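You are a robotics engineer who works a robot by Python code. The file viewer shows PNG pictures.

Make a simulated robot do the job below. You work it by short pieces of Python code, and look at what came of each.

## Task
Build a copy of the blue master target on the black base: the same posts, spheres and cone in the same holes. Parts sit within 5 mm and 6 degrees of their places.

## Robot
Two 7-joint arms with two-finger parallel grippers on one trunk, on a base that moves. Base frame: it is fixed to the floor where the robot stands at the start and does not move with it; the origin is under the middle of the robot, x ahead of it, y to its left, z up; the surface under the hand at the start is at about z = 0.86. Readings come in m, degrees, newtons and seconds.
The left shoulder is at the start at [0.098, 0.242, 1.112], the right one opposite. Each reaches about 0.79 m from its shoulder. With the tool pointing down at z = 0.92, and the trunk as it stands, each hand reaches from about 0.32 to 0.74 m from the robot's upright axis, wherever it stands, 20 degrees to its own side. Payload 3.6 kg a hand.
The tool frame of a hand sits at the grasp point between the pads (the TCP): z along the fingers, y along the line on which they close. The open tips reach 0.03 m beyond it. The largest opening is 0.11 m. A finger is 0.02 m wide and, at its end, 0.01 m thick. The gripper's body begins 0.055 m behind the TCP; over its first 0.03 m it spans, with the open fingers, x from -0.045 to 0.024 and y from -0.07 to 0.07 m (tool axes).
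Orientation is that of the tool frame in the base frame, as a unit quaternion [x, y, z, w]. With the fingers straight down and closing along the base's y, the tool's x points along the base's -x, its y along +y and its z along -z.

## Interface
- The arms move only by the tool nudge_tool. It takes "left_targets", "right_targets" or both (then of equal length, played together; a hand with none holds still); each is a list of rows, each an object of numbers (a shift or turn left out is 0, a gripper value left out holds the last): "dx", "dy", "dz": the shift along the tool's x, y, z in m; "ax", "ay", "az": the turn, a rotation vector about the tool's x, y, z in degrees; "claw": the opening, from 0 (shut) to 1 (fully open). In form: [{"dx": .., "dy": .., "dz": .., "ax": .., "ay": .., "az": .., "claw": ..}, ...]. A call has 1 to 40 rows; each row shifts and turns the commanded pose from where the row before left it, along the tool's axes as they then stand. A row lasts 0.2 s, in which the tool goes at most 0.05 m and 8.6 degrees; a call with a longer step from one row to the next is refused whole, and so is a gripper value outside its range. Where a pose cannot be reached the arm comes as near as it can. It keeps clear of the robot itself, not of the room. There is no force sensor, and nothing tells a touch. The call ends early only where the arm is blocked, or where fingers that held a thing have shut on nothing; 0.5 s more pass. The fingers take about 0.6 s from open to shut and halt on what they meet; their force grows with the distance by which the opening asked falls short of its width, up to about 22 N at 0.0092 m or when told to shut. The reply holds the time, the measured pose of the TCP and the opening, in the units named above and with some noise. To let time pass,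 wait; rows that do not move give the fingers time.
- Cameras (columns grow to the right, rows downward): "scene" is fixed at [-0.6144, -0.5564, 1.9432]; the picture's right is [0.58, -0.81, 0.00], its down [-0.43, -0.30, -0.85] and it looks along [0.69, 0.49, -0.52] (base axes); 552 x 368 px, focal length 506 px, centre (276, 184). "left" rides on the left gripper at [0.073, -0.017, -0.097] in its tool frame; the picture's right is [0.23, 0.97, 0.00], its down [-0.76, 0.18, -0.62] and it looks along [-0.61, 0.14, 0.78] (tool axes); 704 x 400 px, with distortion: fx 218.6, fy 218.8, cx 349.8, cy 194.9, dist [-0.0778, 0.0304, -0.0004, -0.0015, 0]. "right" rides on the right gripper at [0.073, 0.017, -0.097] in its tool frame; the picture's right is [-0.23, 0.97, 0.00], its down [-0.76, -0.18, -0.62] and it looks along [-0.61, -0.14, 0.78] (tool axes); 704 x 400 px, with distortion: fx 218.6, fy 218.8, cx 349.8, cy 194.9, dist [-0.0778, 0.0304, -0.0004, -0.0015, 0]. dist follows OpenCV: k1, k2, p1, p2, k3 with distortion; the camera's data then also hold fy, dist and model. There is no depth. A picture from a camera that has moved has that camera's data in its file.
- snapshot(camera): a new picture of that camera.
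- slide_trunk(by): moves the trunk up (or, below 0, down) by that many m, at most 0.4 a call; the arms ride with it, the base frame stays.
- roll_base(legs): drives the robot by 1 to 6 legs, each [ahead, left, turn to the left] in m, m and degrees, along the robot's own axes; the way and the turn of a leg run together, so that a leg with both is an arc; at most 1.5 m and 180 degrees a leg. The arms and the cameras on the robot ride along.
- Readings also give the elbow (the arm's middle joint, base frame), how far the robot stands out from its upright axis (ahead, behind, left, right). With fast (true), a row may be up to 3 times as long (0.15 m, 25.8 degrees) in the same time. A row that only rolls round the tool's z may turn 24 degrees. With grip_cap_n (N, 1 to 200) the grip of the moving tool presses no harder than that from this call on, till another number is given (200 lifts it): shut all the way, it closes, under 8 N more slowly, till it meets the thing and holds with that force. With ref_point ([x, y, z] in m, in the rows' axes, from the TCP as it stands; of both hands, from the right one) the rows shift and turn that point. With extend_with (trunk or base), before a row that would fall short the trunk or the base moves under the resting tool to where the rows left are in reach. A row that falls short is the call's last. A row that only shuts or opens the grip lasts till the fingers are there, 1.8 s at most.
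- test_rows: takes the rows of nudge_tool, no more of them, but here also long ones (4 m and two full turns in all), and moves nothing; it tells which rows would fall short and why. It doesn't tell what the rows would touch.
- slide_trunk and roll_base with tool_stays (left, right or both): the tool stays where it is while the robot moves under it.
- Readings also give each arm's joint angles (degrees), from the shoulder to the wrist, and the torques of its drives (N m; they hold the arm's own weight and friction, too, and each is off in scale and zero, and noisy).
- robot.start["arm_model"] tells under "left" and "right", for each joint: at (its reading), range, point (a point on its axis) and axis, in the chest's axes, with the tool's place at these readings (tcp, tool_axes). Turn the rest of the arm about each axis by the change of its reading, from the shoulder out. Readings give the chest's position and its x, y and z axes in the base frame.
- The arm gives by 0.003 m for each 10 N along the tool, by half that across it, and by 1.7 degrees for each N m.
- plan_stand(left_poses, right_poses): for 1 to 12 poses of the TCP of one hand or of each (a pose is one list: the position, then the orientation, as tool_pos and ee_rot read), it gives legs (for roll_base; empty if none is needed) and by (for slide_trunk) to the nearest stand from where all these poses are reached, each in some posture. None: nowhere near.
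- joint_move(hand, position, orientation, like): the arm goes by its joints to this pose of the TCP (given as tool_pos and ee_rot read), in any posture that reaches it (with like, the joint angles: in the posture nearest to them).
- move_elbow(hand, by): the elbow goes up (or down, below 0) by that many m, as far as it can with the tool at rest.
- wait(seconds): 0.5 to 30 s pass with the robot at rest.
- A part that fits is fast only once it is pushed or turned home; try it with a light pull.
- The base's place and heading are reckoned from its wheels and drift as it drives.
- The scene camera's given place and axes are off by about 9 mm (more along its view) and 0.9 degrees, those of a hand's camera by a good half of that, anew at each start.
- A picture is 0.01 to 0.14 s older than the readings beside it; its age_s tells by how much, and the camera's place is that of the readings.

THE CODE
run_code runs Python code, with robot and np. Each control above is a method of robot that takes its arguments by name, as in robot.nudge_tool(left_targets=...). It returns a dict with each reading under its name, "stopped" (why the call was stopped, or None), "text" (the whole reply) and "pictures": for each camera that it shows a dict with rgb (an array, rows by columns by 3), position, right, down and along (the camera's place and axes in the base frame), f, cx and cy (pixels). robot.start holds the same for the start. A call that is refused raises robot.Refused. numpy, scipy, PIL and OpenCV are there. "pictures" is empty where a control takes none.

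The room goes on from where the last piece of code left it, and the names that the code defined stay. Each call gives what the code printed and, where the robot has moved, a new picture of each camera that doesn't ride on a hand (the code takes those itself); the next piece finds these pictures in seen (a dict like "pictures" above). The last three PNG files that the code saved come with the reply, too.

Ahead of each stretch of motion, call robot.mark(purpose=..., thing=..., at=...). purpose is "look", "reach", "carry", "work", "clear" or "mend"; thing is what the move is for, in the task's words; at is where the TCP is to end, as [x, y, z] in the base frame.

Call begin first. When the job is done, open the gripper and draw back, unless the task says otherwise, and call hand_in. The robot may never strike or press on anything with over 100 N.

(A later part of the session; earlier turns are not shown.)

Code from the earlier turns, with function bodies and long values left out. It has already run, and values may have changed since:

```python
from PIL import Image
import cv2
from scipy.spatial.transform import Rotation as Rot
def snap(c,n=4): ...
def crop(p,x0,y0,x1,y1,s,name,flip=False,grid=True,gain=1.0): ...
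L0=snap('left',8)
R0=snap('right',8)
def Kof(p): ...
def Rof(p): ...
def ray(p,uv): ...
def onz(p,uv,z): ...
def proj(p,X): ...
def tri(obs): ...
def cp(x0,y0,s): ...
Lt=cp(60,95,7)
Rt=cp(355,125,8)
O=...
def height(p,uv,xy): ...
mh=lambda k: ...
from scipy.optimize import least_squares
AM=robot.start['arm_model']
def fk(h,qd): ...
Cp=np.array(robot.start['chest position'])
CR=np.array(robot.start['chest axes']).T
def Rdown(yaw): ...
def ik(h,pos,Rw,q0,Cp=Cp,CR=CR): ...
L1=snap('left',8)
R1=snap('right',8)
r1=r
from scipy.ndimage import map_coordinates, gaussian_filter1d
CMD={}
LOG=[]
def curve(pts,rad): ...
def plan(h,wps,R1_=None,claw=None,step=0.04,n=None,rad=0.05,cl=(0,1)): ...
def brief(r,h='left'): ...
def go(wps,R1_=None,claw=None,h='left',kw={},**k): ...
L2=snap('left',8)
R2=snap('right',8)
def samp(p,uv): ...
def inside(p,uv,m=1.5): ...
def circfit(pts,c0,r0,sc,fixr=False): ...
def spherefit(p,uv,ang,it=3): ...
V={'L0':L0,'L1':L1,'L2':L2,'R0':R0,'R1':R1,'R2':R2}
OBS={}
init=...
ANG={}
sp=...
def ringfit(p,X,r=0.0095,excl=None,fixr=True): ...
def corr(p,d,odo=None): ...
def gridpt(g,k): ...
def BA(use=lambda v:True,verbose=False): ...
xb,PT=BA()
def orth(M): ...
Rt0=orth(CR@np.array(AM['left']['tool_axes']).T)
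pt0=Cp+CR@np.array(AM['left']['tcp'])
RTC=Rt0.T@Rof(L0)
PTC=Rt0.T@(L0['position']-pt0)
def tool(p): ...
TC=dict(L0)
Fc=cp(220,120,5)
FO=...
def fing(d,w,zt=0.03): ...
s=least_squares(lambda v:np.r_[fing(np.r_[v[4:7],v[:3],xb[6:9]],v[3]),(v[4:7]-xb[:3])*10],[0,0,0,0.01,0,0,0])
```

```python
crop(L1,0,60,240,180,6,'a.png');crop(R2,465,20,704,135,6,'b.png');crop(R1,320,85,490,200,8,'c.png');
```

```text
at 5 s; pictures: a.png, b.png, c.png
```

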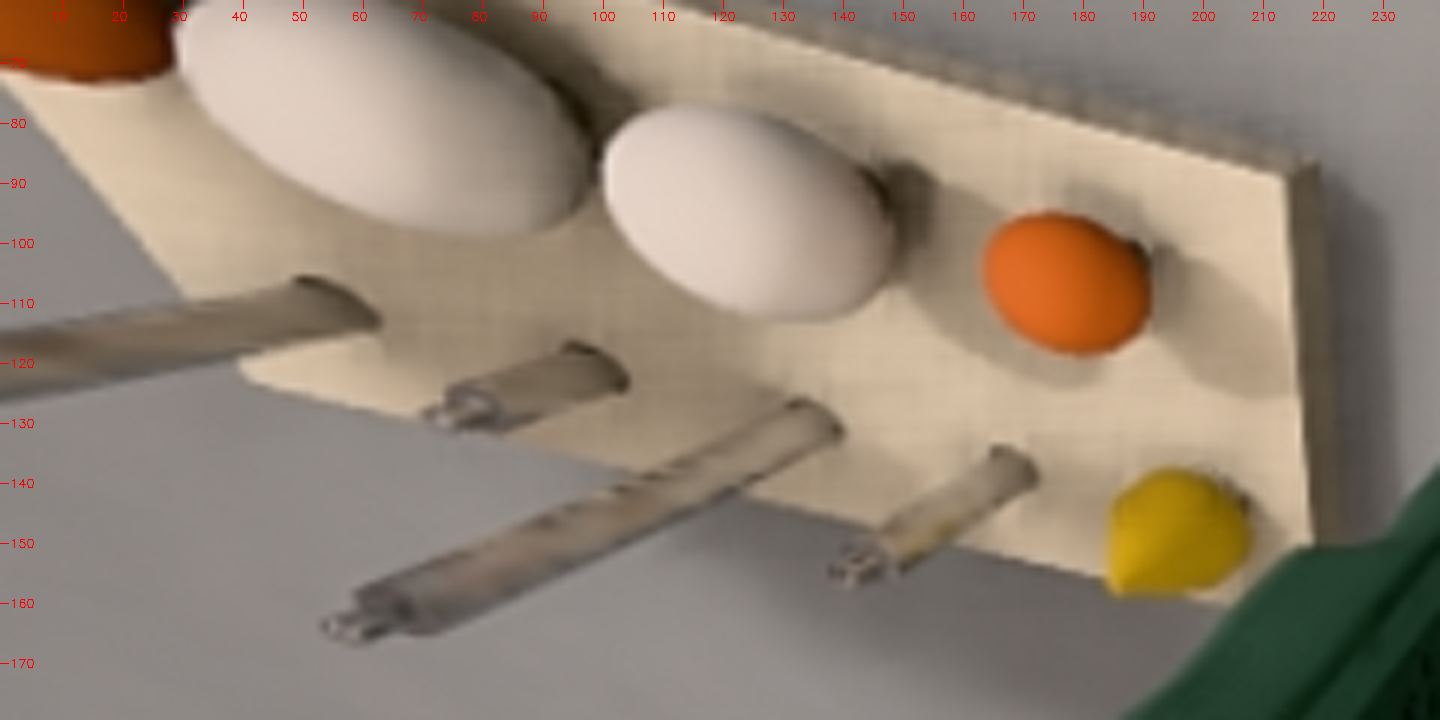

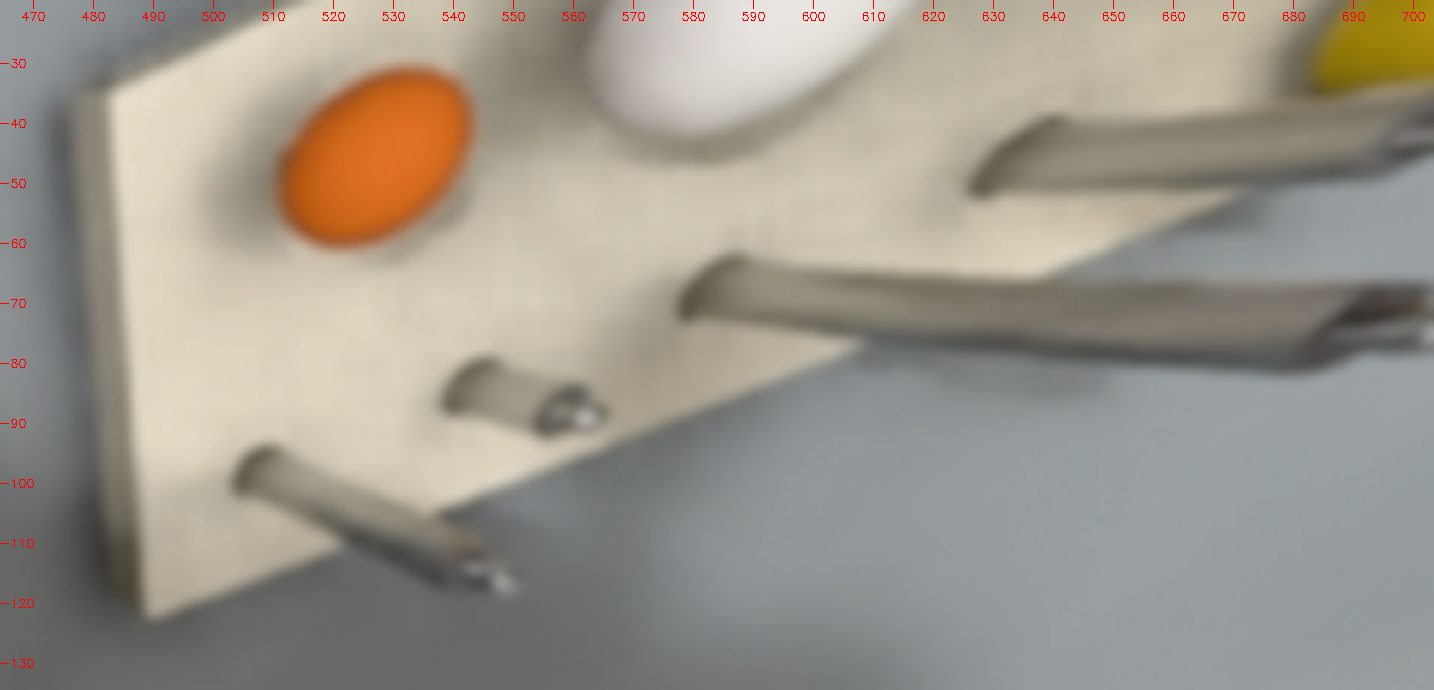

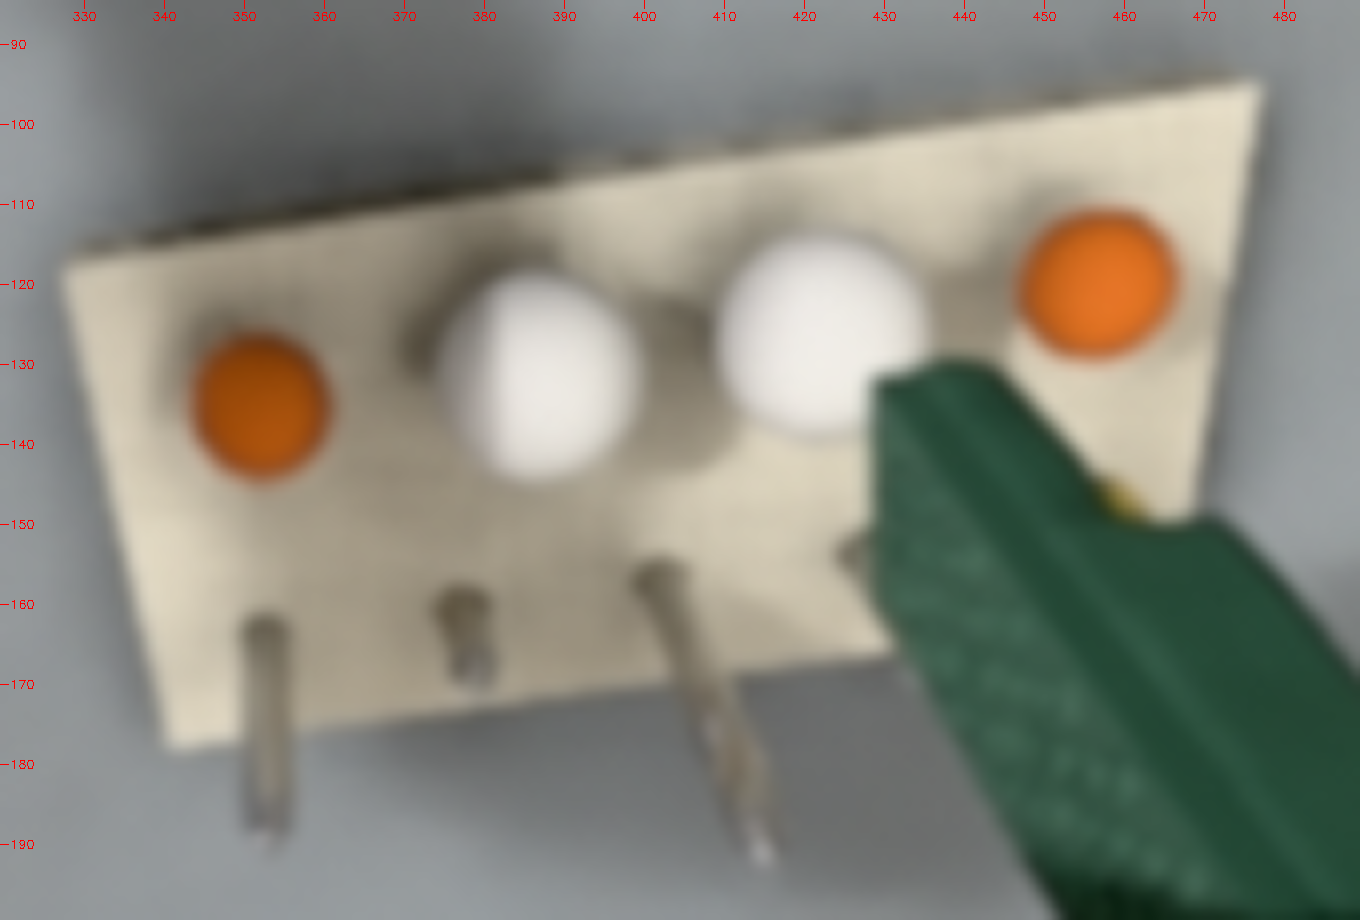

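```python
A1_=cp(0,60,6);A2_=cp(465,20,6);A3_=cp(320,85,8);A4_=cp(105,80,6)
MAN={('L1','Tnl'):A1_(1284,178),('L1','Tfr'):A1_(246,380),('R2','Tnr'):A2_(108,98),('R2','Tfr'):A2_(146,622),('R1','Tnr'):A3_(58,268),('R1','Tfr'):A3_(168,751),('R1','Tnl'):A3_(1264,81),
('L2','Tfl'):A4_(1406,473),('L2','Tnl'):np.array([731,134])/2-.25,('L0','Tnr'):Lt(97,82),('L0','Tfl'):Lt(1332,772),('R0','Tnr'):Rt(72,245),('R0','Tfr'):Rt(127,645),('R0','Tnl'):Rt(1152,97),
('L1','p1b'):A1_(336,305),('L1','p2b'):A1_(595,368),('L1','p3b'):A1_(814,421),('L1','p4b'):A1_(1013,468),
('L2','p1b'):A4_(421,100),('L2','p2b'):A4_(660,162),('L2','p3b'):A4_(884,222),('L2','p4b'):A4_(1103,278),
('R2','p1b'):A2_(259,470),('R2','p2b'):A2_(472,386),('R2','p3b'):A2_(716,288),('R2','p4b'):A2_(1018,157),
('R1','p1b'):A3_(265,634),('R1','p2b'):A3_(463,608),('R1','p3b'):A3_(661,579),
('L1','p2s'):A1_(478,406),('L1','p3s'):A1_(397,609),('L1','p4s'):A1_(877,553),
('L2','p1s'):A4_(126,216),('L2','p2s'):A4_(591,205),('L2','p3s'):A4_(662,440),('L2','p4s'):A4_(1040,378),
('R2','p1s'):A2_(455,560),('R2','p2s'):A2_(563,411),('R2','p3s'):A2_(1345,329),
('L1','p3t'):A1_(341,630),('L1','p2t'):A1_(440,417),('L1','p4t'):A1_(845,574),('L2','p3t'):A4_(640,462),('L2','p1t'):A4_(80,236),('L2','p2t'):A4_(572,217),('R2','p1t'):A2_(503,580),('R2','p2t'):A2_(594,418),
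('L1','ct'):A1_(1118,590),('L2','ct'):A4_(1294,415)}
OBS.update(MAN)
def sig(v,k):
    if k[0]=='p' or k=='ct': return 0.6
    if (v,k) in MAN: return 0.35
    return (0.5 if v[0]=='L' else 1.0) if 'w' in k else 0.12
def BA(use=lambda v:True,verbose=False,show=True,sp_=0.0006,sr_=0.0015):
    keys=[o for o in OBS if use(o[0])];names=sorted({k for v,k in keys if not(k[0] in 'bm' and k[1] in 'ABC')});vs=sorted({v for v,k in keys})
    X0=[PT[k] if k in PT else onz(V[[v for v,kk in keys if kk==k][0]],OBS[[v for v,kk in keys if kk==k][0],k],0.9)[0] for k in names]
    x0=np.r_[np.zeros(21),0.472,0.737,0.88,0,0.053,0.057,0.70,0.46,1.53,0.016,0.0225,0.0092,np.zeros(6*len(vs)),np.ravel(X0)];n0=33+6*len(vs)
    sg=np.r_[[.008]*3,[.004]*3,.5,.5,.002]
    KS={v:[k for vv,k in keys if vv==v] for v in vs};UV={v:np.array([OBS[v,k] for k in KS[v]]) for v in vs};SG={v:np.array([[sig(v,k)] for k in KS[v]]) for v in vs}
    def un(x):
        cams={v:corr(corr(V[v],x[33+6*i:39+6*i]),x[0:9] if v[0]=='L' else x[9:18],x[18:21] if v[1:]=='0' else None) for i,v in enumerate(vs)}
        gb=x[21:27];gm=np.r_[x[27:29],gb[2],x[29],gb[4:]];pts=dict(zip(names,x[n0:].reshape(-1,3)))
        for a in 'ABC':
            for n in '1234': pts['b'+a+n]=gridpt(gb,a+n);pts['m'+a+n]=gridpt(gm,a+n)
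        return cams,pts
    def f(x):
        cams,pts=un(x);e=[]
        for v in vs: e.append(((proj(cams[v],[pts[k] for k in KS[v]])-UV[v])/SG[v]).ravel())
        for (v,k),a in ANG.items():
            if v in cams and v[0]=='L' and (v,k) in OBS: e.append([(np.arcsin(x[30 if 'o' in k else 31]/np.linalg.norm(pts[k]-cams[v]['position']))-a)*218/(0.15 if 'o' in k else 0.4)])
        tz=np.array([pts[k][2] for k in names if k[0]=='T' or (k[0]=='p' and k[-1]=='b')])
        return np.concatenate(e+[(tz-tz.mean())/0.0001,fing(x[:9],x[32])/0.4,x[33:n0]/np.tile([sr_]*3+[sp_]*3,len(vs)),x[:9]/sg,x[9:18]/sg,x[18:21]/[.003,.003,.005],(x[n0:]-x0[n0:])/0.3])
    s=least_squares(f,x0,loss='soft_l1',f_scale=2,x_scale='jac',max_nfev=25);cams,pts=un(s.x)
    sd=np.sqrt(np.diag(np.linalg.inv(s.jac.T@s.jac)))
    print('dL',s.x[:9],'\n sd',sd[:9],'\ndR',s.x[9:18],'odo',s.x[18:21],'\ngrid',s.x[21:33],'rms',np.sqrt(np.mean(s.fun**2)))
    if show:
        for k in names: print(k,pts[k])
    for i,v in enumerate(vs): print(v,s.x[33+6*i:39+6*i])
    for v,k in keys:
        e=proj(cams[v],pts[k])[0]-OBS[v,k]
        if verbose or np.abs(e).max()>2.5*sig(v,k): print(v,k,np.round(e,2))
    return s.x,pts,cams
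xb,PT,CAM=BA();print(fing(xb[:9],xb[32]))
```

```text
dL [ 0.0003 -0.0015 -0.0009 -0.0005  0.0011 -0.0002  0.1517 -0.3736  0.0003] 
 sd [0.0024 0.0027 0.0023 0.0008 0.0004 0.0018 0.4086 0.4841 0.0017] 
dR [-0.0021  0.0091 -0.0036  0.0012  0.0014 -0.0008 -0.6638 -0.765   0.0002] odo [-0.0003 -0.0012  0.0004] 
grid [0.4721 0.7355 0.8815 0.001  0.0531 0.0572 0.7019 0.4597 1.5237 0.0159 0.0217 0.0095] rms 5.2650715404148904
Tfl [0.6833 0.2015 0.8955]
Tfr [ 0.6722 -0.0539  0.8955]
Tnl [0.559  0.2071 0.8955]
Tnr [ 0.5448 -0.0475  0.8954]
ct [0.6627 0.1784 0.9176]
mo1 [0.7032 0.5119 0.9493]
mw2 [0.7537 0.5488 1.0121]
o1 [ 0.5778 -0.0091  0.9111]
o2 [0.5889 0.168  0.9068]
p1b [ 0.6442 -0.0198  0.8955]
p1s [ 0.6456 -0.0245  0.9633]
p1t [ 0.6502 -0.0317  0.965 ]
p2b [0.6469 0.0279 0.8955]
p2s [0.6487 0.0272 0.9172]
p2t [0.6484 0.0275 0.9254]
p3b [0.6497 0.0751 0.8955]
p3s [0.655  0.0716 0.9866]
p3t [ 0.7273 -0.0412  0.9135]
p4b [0.6521 0.1228 0.8955]
p4s [0.6592 0.1205 0.9313]
p4t [0.689  0.0824 0.9032]
w1 [0.581  0.0509 0.9174]
w2 [0.5858 0.1075 0.913 ]
L0 [-0.0001 -0.0002 -0.0048 -0.0006  0.0005 -0.0024]
L1 [ 0.0023 -0.0027 -0.      0.0008  0.0004 -0.0021]
L2 [-0.001  -0.0027  0.0015 -0.0016  0.0006 -0.0001]
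R0 [-0.0023  0.0002  0.0009  0.0001  0.0007  0.0003]
R1 [-0.001  -0.0008 -0.0042 -0.0003 -0.      0.0008]
R2 [ 0.0019  0.0046  0.0014  0.0006  0.0001 -0.0008]
L1 mA2 [ 0.42 -0.34]
L1 mB2 [ 0.34 -0.22]
L1 mC1 [ 0.3  -0.02]
L1 mB3 [ 0.3  -0.23]
L2 bB4 [-0.33 -0.22]
L2 bC4 [-0.34  0.01]
L2 bC2 [0.45 0.03]
L2 mA2 [-0.47  0.03]
L2 mB2 [-0.31  0.03]
L2 mC1 [-0.29  0.32]
L0 bA4 [ 0.06 -0.32]
L0 mC1 [-0.47  0.15]
L1 mo1 [ 0.04 -0.43]
L2 o2 [0.73 0.18]
R1 o2 [-0.88 -0.2 ]
L1 mC3 [ 0.36 -0.14]
L0 mA2 [ 0.01 -0.53]
L1 Tnl [-6.47  0.15]
L1 Tfr [-6.85  0.3 ]
R2 Tnr [ 2.66 -1.18]
R2 Tfr [ 1.96 -0.3 ]
L0 Tnr [-6.66  0.5 ]
L0 Tfl [-2.72  1.06]
R0 Tnr [0.13 1.5 ]
R0 Tnl [-0.13  1.05]
L1 p1b [-4.47  0.42]
L1 p2b [-4.77  0.53]
L1 p3b [-5.27  0.53]
L1 p4b [-5.72  0.45]
L2 p3b [-1.54  0.44]
L2 p4b [-1.8   0.41]
R2 p1b [ 4.17 -1.  ]
R2 p2b [ 3.4  -0.88]
R2 p3b [ 2.06 -0.58]
R2 p3s [-19.1    7.08]
L1 p3t [ 1.46 -2.12]
L2 p3t [-45.82   1.02]
R2 p1t [-13.31   3.76]
L1 ct [ 5.86 -0.85]
L2 ct [4.54 0.58]
[ 5.3254  0.1508  4.4002  0.19   -1.5978 -0.4289 -1.5951 -0.8818  4.1827 -0.064  -1.3127 -0.4017 -1.0786 -0.4183]
at 5 s; pictures: none, as the robot has not moved
```

```python
import scipy.optimize as so
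def gn(f,x0,it=14,c=2.0):
    x=x0.copy()
    for k in range(it):
        e=f(x);J=np.stack([(f(x+np.eye(len(x))[i]*1e-6)-e)/1e-6 for i in range(len(x))],1) if k<6 else J
        w=np.ones_like(e) if k<3 else 1/np.sqrt(1+(e/c)**2)
        x=x-np.linalg.lstsq(J*w[:,None],e*w,rcond=None)[0]
    return so.OptimizeResult(x=x,fun=f(x),jac=J*w[:,None])
def least_squares(f,x0,**k):
    if k.get('max_nfev')==25: return gn(f,np.array(x0,float))
    return so.least_squares(f,x0,**k)
xb,PT,CAM=BA();print(fing(xb[:9],xb[32]))
```

```text
dL [-0.0014 -0.0004  0.0042 -0.0003 -0.      0.0056 -0.3881 -0.206   0.0011] 
 sd [0.002  0.0018 0.0015 0.0003 0.0003 0.0004 0.3493 0.4279 0.0016] 
dR [ 0.0049 -0.0021 -0.007   0.0066  0.002   0.005  -0.1411  0.0518  0.0007] odo [ 0.0004 -0.0016  0.0015] 
grid [ 0.4759  0.7329  0.8819 -0.002   0.0521  0.0564  0.7006  0.4607  1.522   0.016   0.0219  0.0092] rms 0.4883000070381933
Tfl [0.694  0.2058 0.875 ]
Tfr [ 0.679 -0.056  0.875]
Tnl [0.5638 0.213  0.875 ]
Tnr [ 0.549  -0.0477  0.875 ]
ct [0.6632 0.177  0.9162]
mo1 [0.7032 0.5124 0.9474]
mw2 [0.7599 0.5592 1.0052]
o1 [ 0.5811 -0.0091  0.8983]
o2 [0.5918 0.1712 0.8979]
p1b [ 0.6503 -0.0235  0.875 ]
p1s [ 0.6502 -0.0251  0.9514]
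p1t [ 0.6501 -0.0236  0.9627]
p2b [0.6533 0.0268 0.875 ]
p2s [0.6532 0.0268 0.9042]
p2t [0.6529 0.0272 0.9126]
p3b [0.6563 0.0767 0.875 ]
p3s [0.6566 0.0763 0.9793]
p3t [0.6553 0.0776 0.9893]
p4b [0.659  0.1268 0.875 ]
p4s [0.6606 0.1252 0.9252]
p4t [0.6891 0.0887 0.8973]
w1 [0.5845 0.0515 0.9053]
w2 [0.5884 0.1108 0.9039]
L0 [-0.0011 -0.0005 -0.0002 -0.0001 -0.0002 -0.0003]
L1 [ 0.0012 -0.0003  0.0007  0.0003 -0.0004 -0.0001]
L2 [-0.      0.0006  0.0002 -0.0004  0.0005  0.0002]
R0 [-0.0003  0.0001  0.0004  0.0001  0.0001  0.0002]
R1 [-0.0003  0.0003 -0.0007  0.      0.0001  0.0001]
R2 [ 0.0008 -0.0005  0.     -0.0001 -0.0002 -0.0002]
L0 mC1 [-0.41  0.29]
[ 0.118   0.0533 -0.349   0.2843  0.3149  0.0468  0.2141 -0.3921  0.6708 -0.033  -0.57   -0.0208 -0.37    0.0155]
at 5 s; pictures: none, as the robot has not moved
```

```python
def view(name,n=8):
    p=snap('left' if name[0]=='L' else 'right',n);V[name]=p;CAM[name]=corr(p,xb[:9] if name[0]=='L' else xb[9:18])
    if name[0]=='L':
        t,R_=tool(p);print(name,'tcp by cam',t,'rot',Rot.from_matrix(R_@Rdown(0).T).as_rotvec(degrees=True))
    return CAM[name]
def circ(X,r,n=48):
    th=np.linspace(0,2*np.pi,n);return np.array(X)+r*np.c_[np.cos(th),np.sin(th),0*th]
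def over(p,c,hw,hh,s,name,curves=[],gain=1.0):
    c=np.array(c,float)
    if len(c)==3:c=proj(p,c)[0]
    H_,W_=p['rgb'].shape[:2]
    x0=int(np.clip(c[0]-hw,0,W_-2*hw));y0=int(np.clip(c[1]-hh,0,H_-2*hh))
    im=crop(p,x0,y0,x0+2*hw,y0+2*hh,s,name,gain=gain)
    for C in curves:
        for u,v in (proj(p,C)-[x0,y0]+.5)*s-.5: cv2.circle(im,(int(round(u)),int(round(v))),1,(0,255,255),-1)
    Image.fromarray(im).save(name);print(name,'origin',x0,y0,'s',s);return cp(x0,y0,s)
robot.mark(purpose='reach',thing='longest post',at=[0.656,0.077,0.953])
r=go([[0.6563,0.0767,1.035]],claw=0.36)
c=view('L3')
crop(c,0,0,704,400,2,'a.png',grid=False)
over(c,[0.6563,0.0767,0.94],110,70,6,'b.png',[circ(PT[k],0.006) for k in('p1b','p2b','p3b','p4b','p3s')]+[[PT[k] for k in PT if k[0]=='T']]);
```

```text
t 6.9 stopped None pos [0.6561, 0.0772, 1.0365] cmd [0.6563 0.0767 1.035 ] rot [-0.002, 1.0, -0.001, -0.002] gap 0.0384 
  q [125.2, 8.0, -105.2, 68.9, 149.0, -106.3, 91.2] tau [16.08, 0.15, 5.02, -3.73, 0.21, -0.03, -0.01] chest [0.1676, 0.049, 1.1151]
L3 tcp by cam [0.6554 0.0777 1.0353] rot [-0.0837  0.1311  0.3043]
b.png origin 237 56 s 6
at 7 s; pictures: scene, a.png, b.png
```

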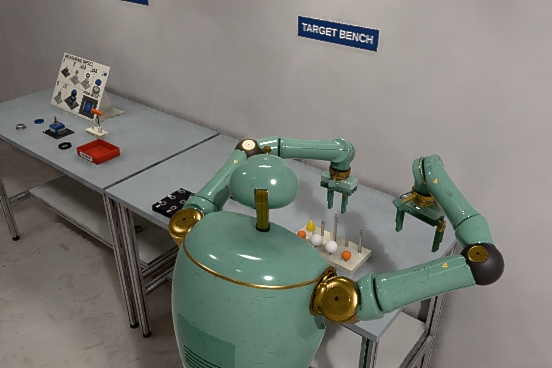

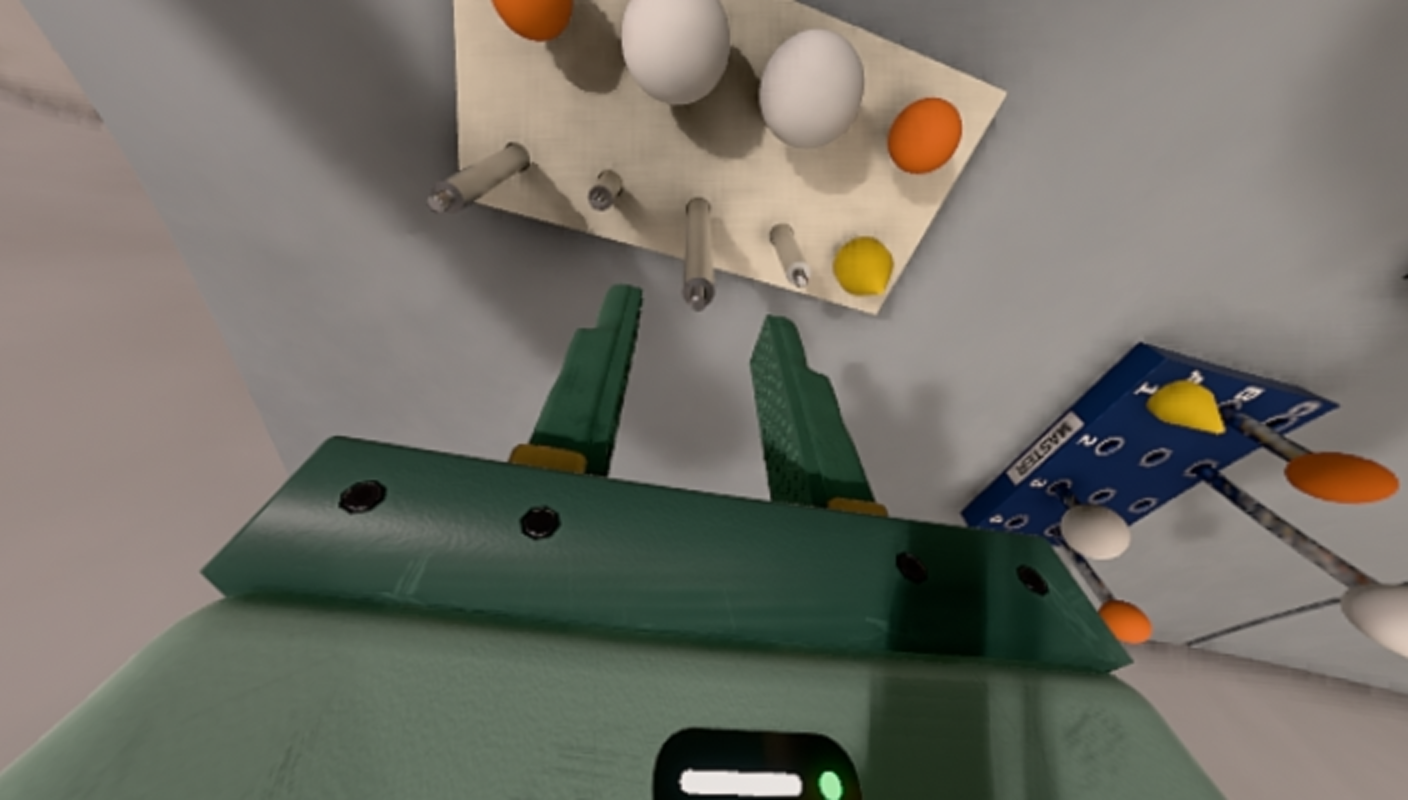

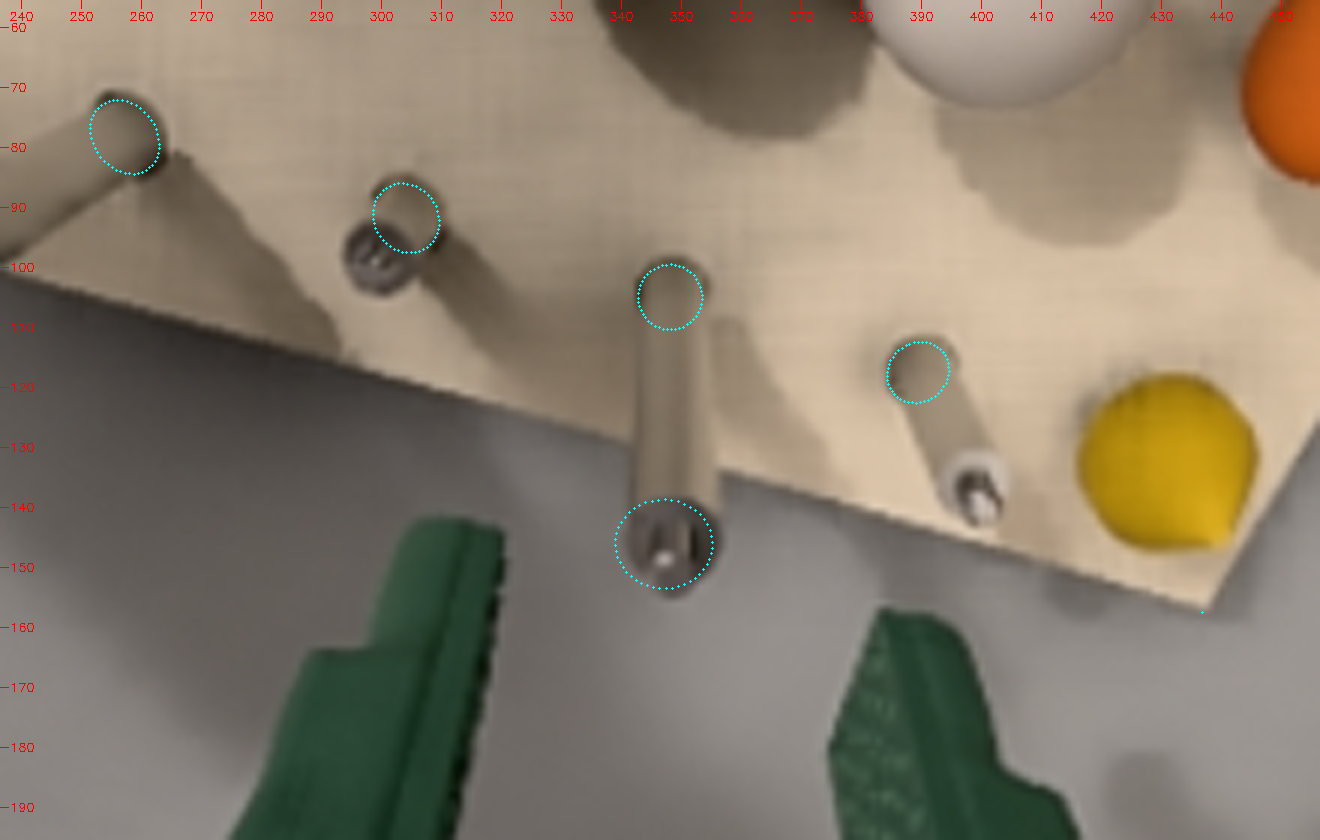

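```python
def grip(cl,**kw):
    r=robot.nudge_tool(left_targets=[{'claw':cl}],**kw);CMD['left'][2]=cl;LOG.append((r,list(CMD['left'])));brief(r);return r
f3=cp(237,56,6)
for k,uv in {'p1b':f3(130,132),'p2b':f3(410,210),'p3b':f3(674,291),'p4b':f3(922,367),'p3s':f3(671,543),'p2s':f3(382,257),'p4s':f3(975,485),'Tfl':f3(1208,609),'ct':f3(1222,538)}.items(): MAN['L3',k]=uv
OBS.update(MAN)
FO+= [(1,-0.0192,f3(505,532)),(1,0.0192,f3(879,606)),(-1,0.0192,f3(828,748))]
r=go([[0.6565,0.0767,0.953]],step=0.025)
c=view('L4');rr_=view('R4')
over(c,[0.6563,0.0767,0.90],100,80,6,'a.png',[circ(PT[k],0.006) for k in('p1b','p2b','p3b','p4b','p3s')]);
r=grip(0.0)
c=view('L5')
over(c,[0.6563,0.0767,0.90],100,80,6,'b.png',[circ(PT[k],0.006) for k in('p1b','p2b','p3b','p4b','p3s')]);
crop(view('R5'),465,0,704,150,5,'c.png');
```

```text
t 8.5 stopped None pos [0.6565, 0.0766, 0.9523] cmd [0.6565 0.0767 0.953 ] rot [-0.002, 1.0, -0.001, -0.002] gap 0.0384 
  q [116.7, 9.0, -106.7, 72.8, 137.5, -96.8, 89.9] tau [15.93, 0.41, 5.3, -2.7, -0.02, 0.16, 0.01] chest [0.1677, 0.0488, 1.115]
L4 tcp by cam [0.6573 0.0765 0.9522] rot [-0.0979  0.1928  0.2529]
a.png origin 249 66 s 6
t 9.1 stopped None pos [0.6572, 0.0789, 0.9545] cmd [0.6565 0.0767 0.953 ] rot [-0.002, 1.0, -0.001, -0.002] gap 0.0117 
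  q [116.7, 8.9, -106.7, 72.5, 137.6, -97.0, 89.8] tau [16.28, -0.51, 5.13, -2.26, 0.13, 0.18, -0.01] chest [0.1676, 0.0488, 1.1151]
L5 tcp by cam [0.6575 0.078  0.9524] rot [-0.0371  0.1998  0.1361]
b.png origin 247 65 s 6
at 9 s; pictures: scene, a.png, b.png, c.png
```

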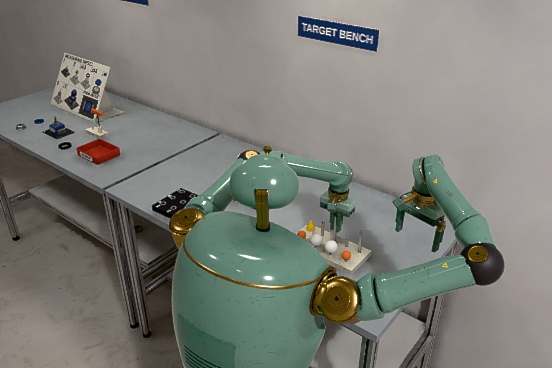

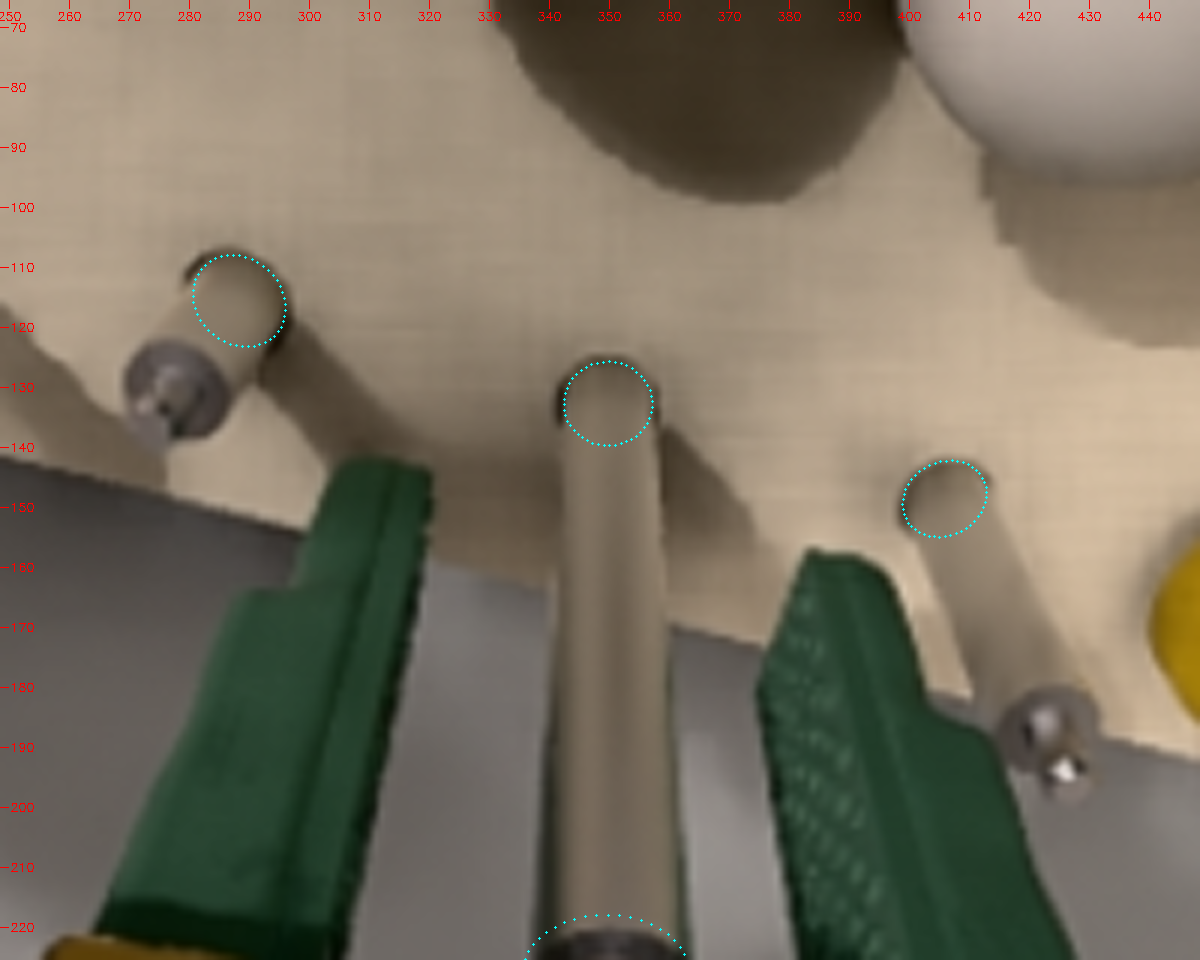

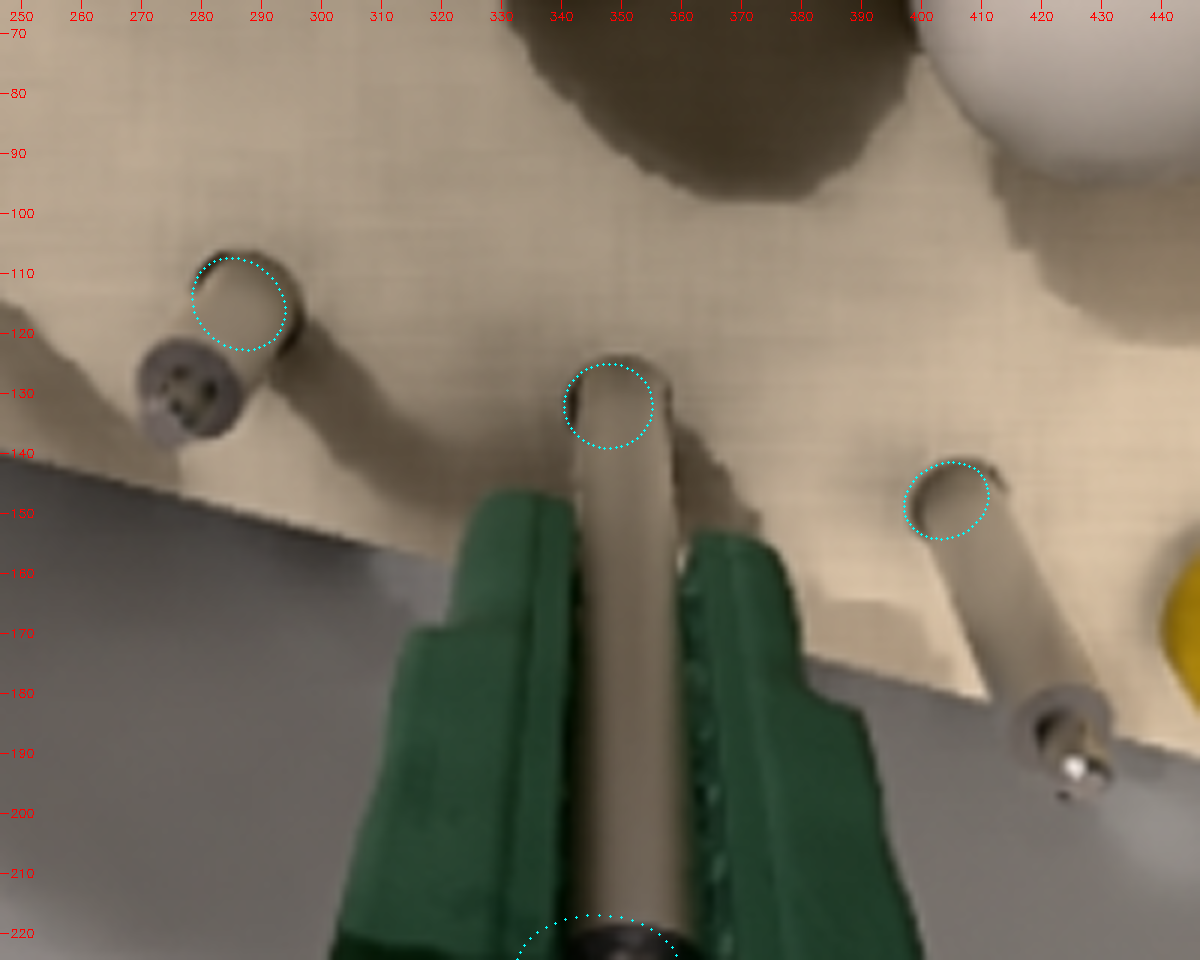

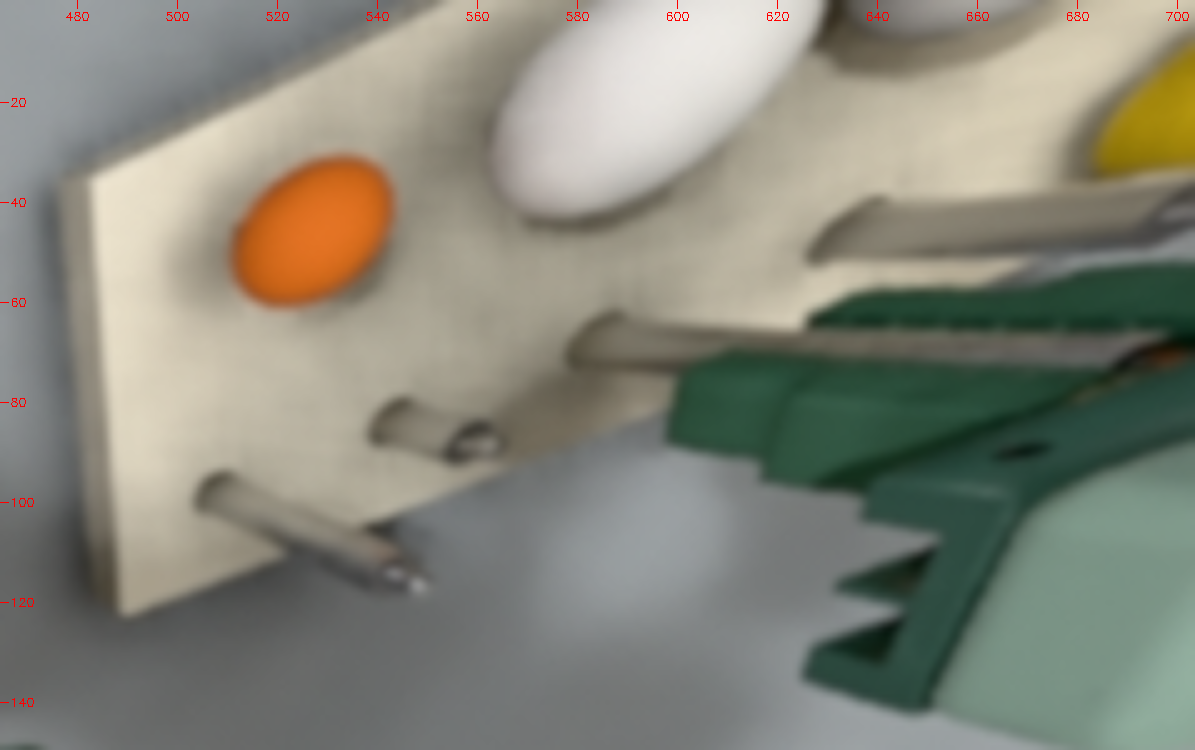

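```python
t=PT['bC2'];print(t)
robot.mark(purpose='carry',thing='longest post to hole C2',at=[t[0],t[1],0.956])
r=go([[0.6565,0.0767,1.06],[t[0],t[1],1.05],[t[0],t[1],0.987]],step=0.045,rad=0.05)
c=view('L6')
crop(c,0,0,704,400,2,'a.png',grid=False)
f6=over(c,t,50,40,12,'b.png',[circ(t,0.0095),circ(tool(V['L6'])[0]-[0,0,0.09],0.006)],gain=1.3);
```

```text
[0.58   0.6763 0.8819]
t 13.4 stopped None pos [0.5794, 0.6785, 0.9873] cmd [0.58   0.6763 0.987 ] rot [0.0, 1.0, -0.001, 0.0] gap 0.0117 
  q [120.8, 70.9, -103.7, 56.7, 133.1, -118.5, 25.4] tau [10.48, -4.61, 5.25, -0.02, -0.04, 0.13, 0.02] chest [0.1651, 0.0491, 1.1158]
L6 tcp by cam [0.5793 0.6782 0.9868] rot [-0.003  -0.0192  0.1044]
b.png origin 296 81 s 12
at 13 s; pictures: scene, a.png, b.png
```

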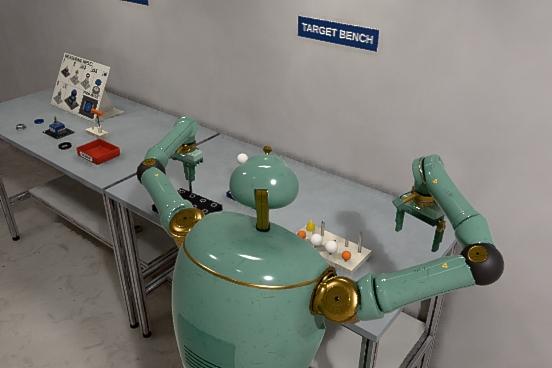

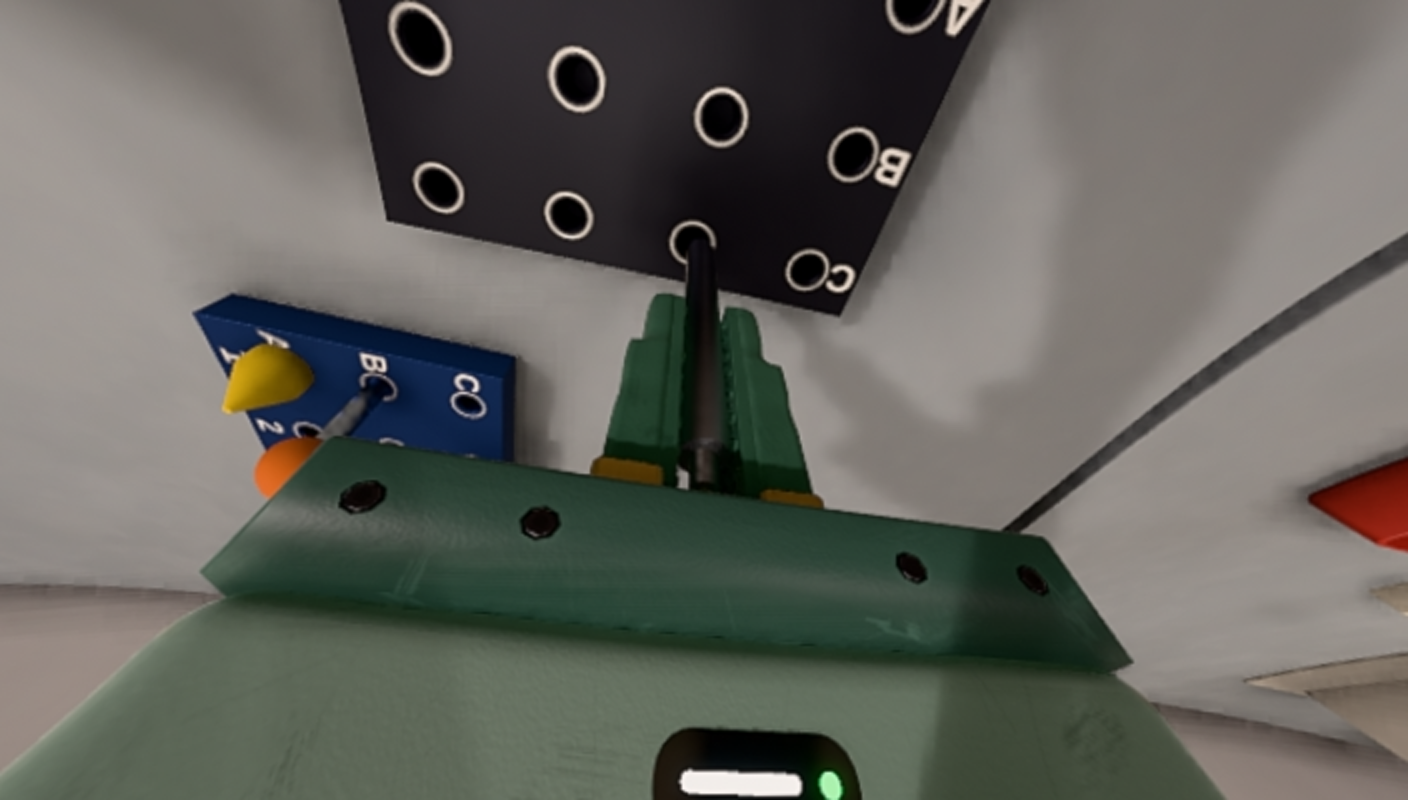

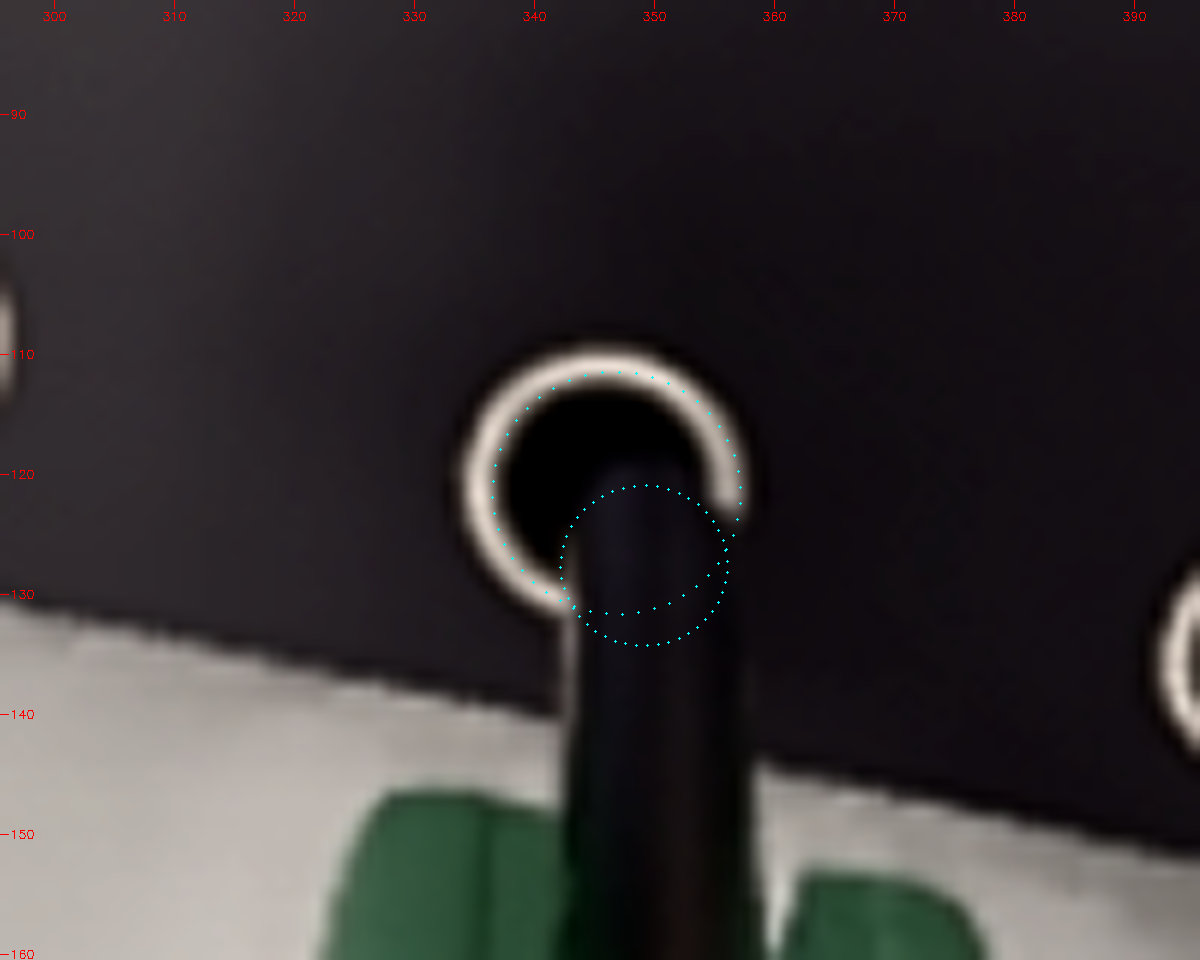

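```python
def addrings(v,ks=None,pre='b'):
    c=CAM[v]
    for k in ks or [pre+a+n for a in 'ABC' for n in '1234']:
        if not inside(c,proj(c,PT[k]),3).all(): continue
        f=ringfit(c,PT[k],r=0.0094,excl=(90 if k[0]=='b' else 180) if k[2]=='1' else None,fixr=True)
        if f and f[2]>=30: OBS[v,k]=proj(c,f[0])[0];print(k,np.round((f[0]-PT[k])[:2]*1000,2),f[2:],end=' | ')
    print()
def addsph(v,ks):
    c=CAM[v]
    for k in ks:
        f=spherefit(c,proj(c,PT[k])[0],np.arcsin((0.016 if 'o' in k else 0.0222)/np.linalg.norm(PT[k]-c['position'])))
        if f and f[2]>35: OBS[v,k]=f[0];ANG[v,k]=f[1];print(k,f[0]-proj(c,PT[k])[0],f[2],end=' | ')
    print()
addrings('L6');addrings('L6',['mC1']);addrings('L3',['mA2','mB2','mB3','mC3','mA4']);addsph('L3',['o2','w1','w2','mo1']);addsph('L4',['o2','w1','w2','o1'])
f4=cp(249,66,6)
for k,uv in {'p2b':f4(238,299),'p3b':f4(608,403),'p4b':f4(945,498),'p2s':f4(175,389),'p4s':f4(1049,728),'p4t':f4(1067,780),'p2t':f4(156,422)}.items(): MAN['L4',k]=uv
OBS.update(MAN);PT['p4t']=np.array([0.66,0.127,0.938])
xb,PT,C_=BA(sp_=0.0007,sr_=0.001);CAM.update(C_)
c=CAM['L6'];t=PT['bC2']
f6=over(c,t,25,25,20,'b.png',[circ(t,0.0094)],gain=5);
crop(V['L4'],0,0,704,400,2,'a.png',grid=False);
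```

```text
bB1 [-0.24 -0.95] (52, 0.04) | bB2 [-0.28 -0.99] (72, 0.07) | bB3 [-0.33 -0.91] (72, 0.07) | bB4 [-0.35 -0.73] (60, 0.06) | bC1 [-0.21 -1.03] (52, 0.02) | bC2 [-0.31 -1.12] (54, 0.05) | bC3 [-0.39 -0.97] (72, 0.05) | bC4 [-0.46 -0.75] (72, 0.04) | 
mC1 [-0.68 -0.68] (51, 0.07) | 
mA2 [-1.26  0.4 ] (72, 0.16) | mB2 [-1.05  0.4 ] (58, 0.06) | mB3 [-1.3   0.04] (45, 0.05) | mC3 [-1.56 -0.5 ] (37, 0.05) | mA4 [-2.16  0.41] (61, 0.12) | 
o2 [ 1.1895 -1.227 ] 90 | w1 [ 0.018  -1.2854] 55 | w2 [ 1.4738 -1.197 ] 74 | mo1 [ 1.2644 -0.8989] 84 | 
o2 [ 1.5536 -0.442 ] 89 | w1 [-1.4748 -0.8724] 47 | w2 [ 1.5306 -0.4681] 53 | 
dL [-0.0017 -0.0013  0.0042 -0.0002 -0.0001  0.0059 -0.2992 -0.1817  0.001 ] 
 sd [0.0016 0.001  0.001  0.0002 0.0002 0.0004 0.2585 0.3795 0.0014] 
dR [ 0.0054 -0.0024 -0.0073  0.0068  0.0022  0.0047 -0.1465  0.1272  0.0005] odo [ 0.0006 -0.0015  0.0013] 
grid [ 0.4761  0.7315  0.8823 -0.0027  0.052   0.0562  0.7002  0.46    1.521   0.016   0.022   0.0092] rms 0.5559806014732808
Tfl [0.6935 0.2056 0.8755]
Tfr [ 0.6784 -0.0559  0.8755]
Tnl [0.5635 0.2129 0.8755]
Tnr [ 0.5487 -0.0475  0.8755]
ct [0.6621 0.1773 0.9178]
mo1 [0.7026 0.5116 0.9475]
mw2 [0.7608 0.5606 1.0043]
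o1 [ 0.5807 -0.0089  0.8987]
o2 [0.5914 0.1712 0.8984]
p1b [ 0.6498 -0.0233  0.8755]
p1s [ 0.6497 -0.0249  0.9518]
p1t [ 0.6497 -0.0233  0.963 ]
p2b [0.6525 0.027  0.8755]
p2s [0.6528 0.0269 0.9048]
p2t [0.6527 0.0271 0.9133]
p3b [0.6556 0.0768 0.8755]
p3s [0.6563 0.0765 0.9798]
p3t [0.6548 0.0779 0.9898]
p4b [0.6583 0.1267 0.8755]
p4s [0.6589 0.1272 0.9291]
p4t [0.659  0.1268 0.9382]
w1 [0.5843 0.0512 0.9055]
w2 [0.588  0.1111 0.9049]
L0 [-0.0006 -0.0003 -0.0002 -0.0001 -0.0002 -0.0003]
L1 [ 0.0011 -0.0004  0.0006  0.0002 -0.0006 -0.0001]
L2 [ 0.0003  0.0006  0.0001 -0.0001  0.0004 -0.0001]
L3 [-0.0004  0.0004  0.0004 -0.0005  0.0005  0.    ]
L4 [-0.     -0.      0.0001  0.0004 -0.0005  0.0006]
L6 [-0.0002 -0.0004 -0.001  -0.      0.0003 -0.0001]
R0 [-0.0001  0.      0.0002  0.0002  0.0002  0.0003]
R1 [-0.0002  0.0001 -0.0003  0.0001  0.0002  0.0001]
R2 [ 0.0004 -0.0002 -0.     -0.0001 -0.0003 -0.0003]
L0 mC1 [-0.39  0.35]
L3 mA4 [-0.31  0.11]
b.png origin 320 96 s 20
at 13 s; pictures: b.png, a.png
```

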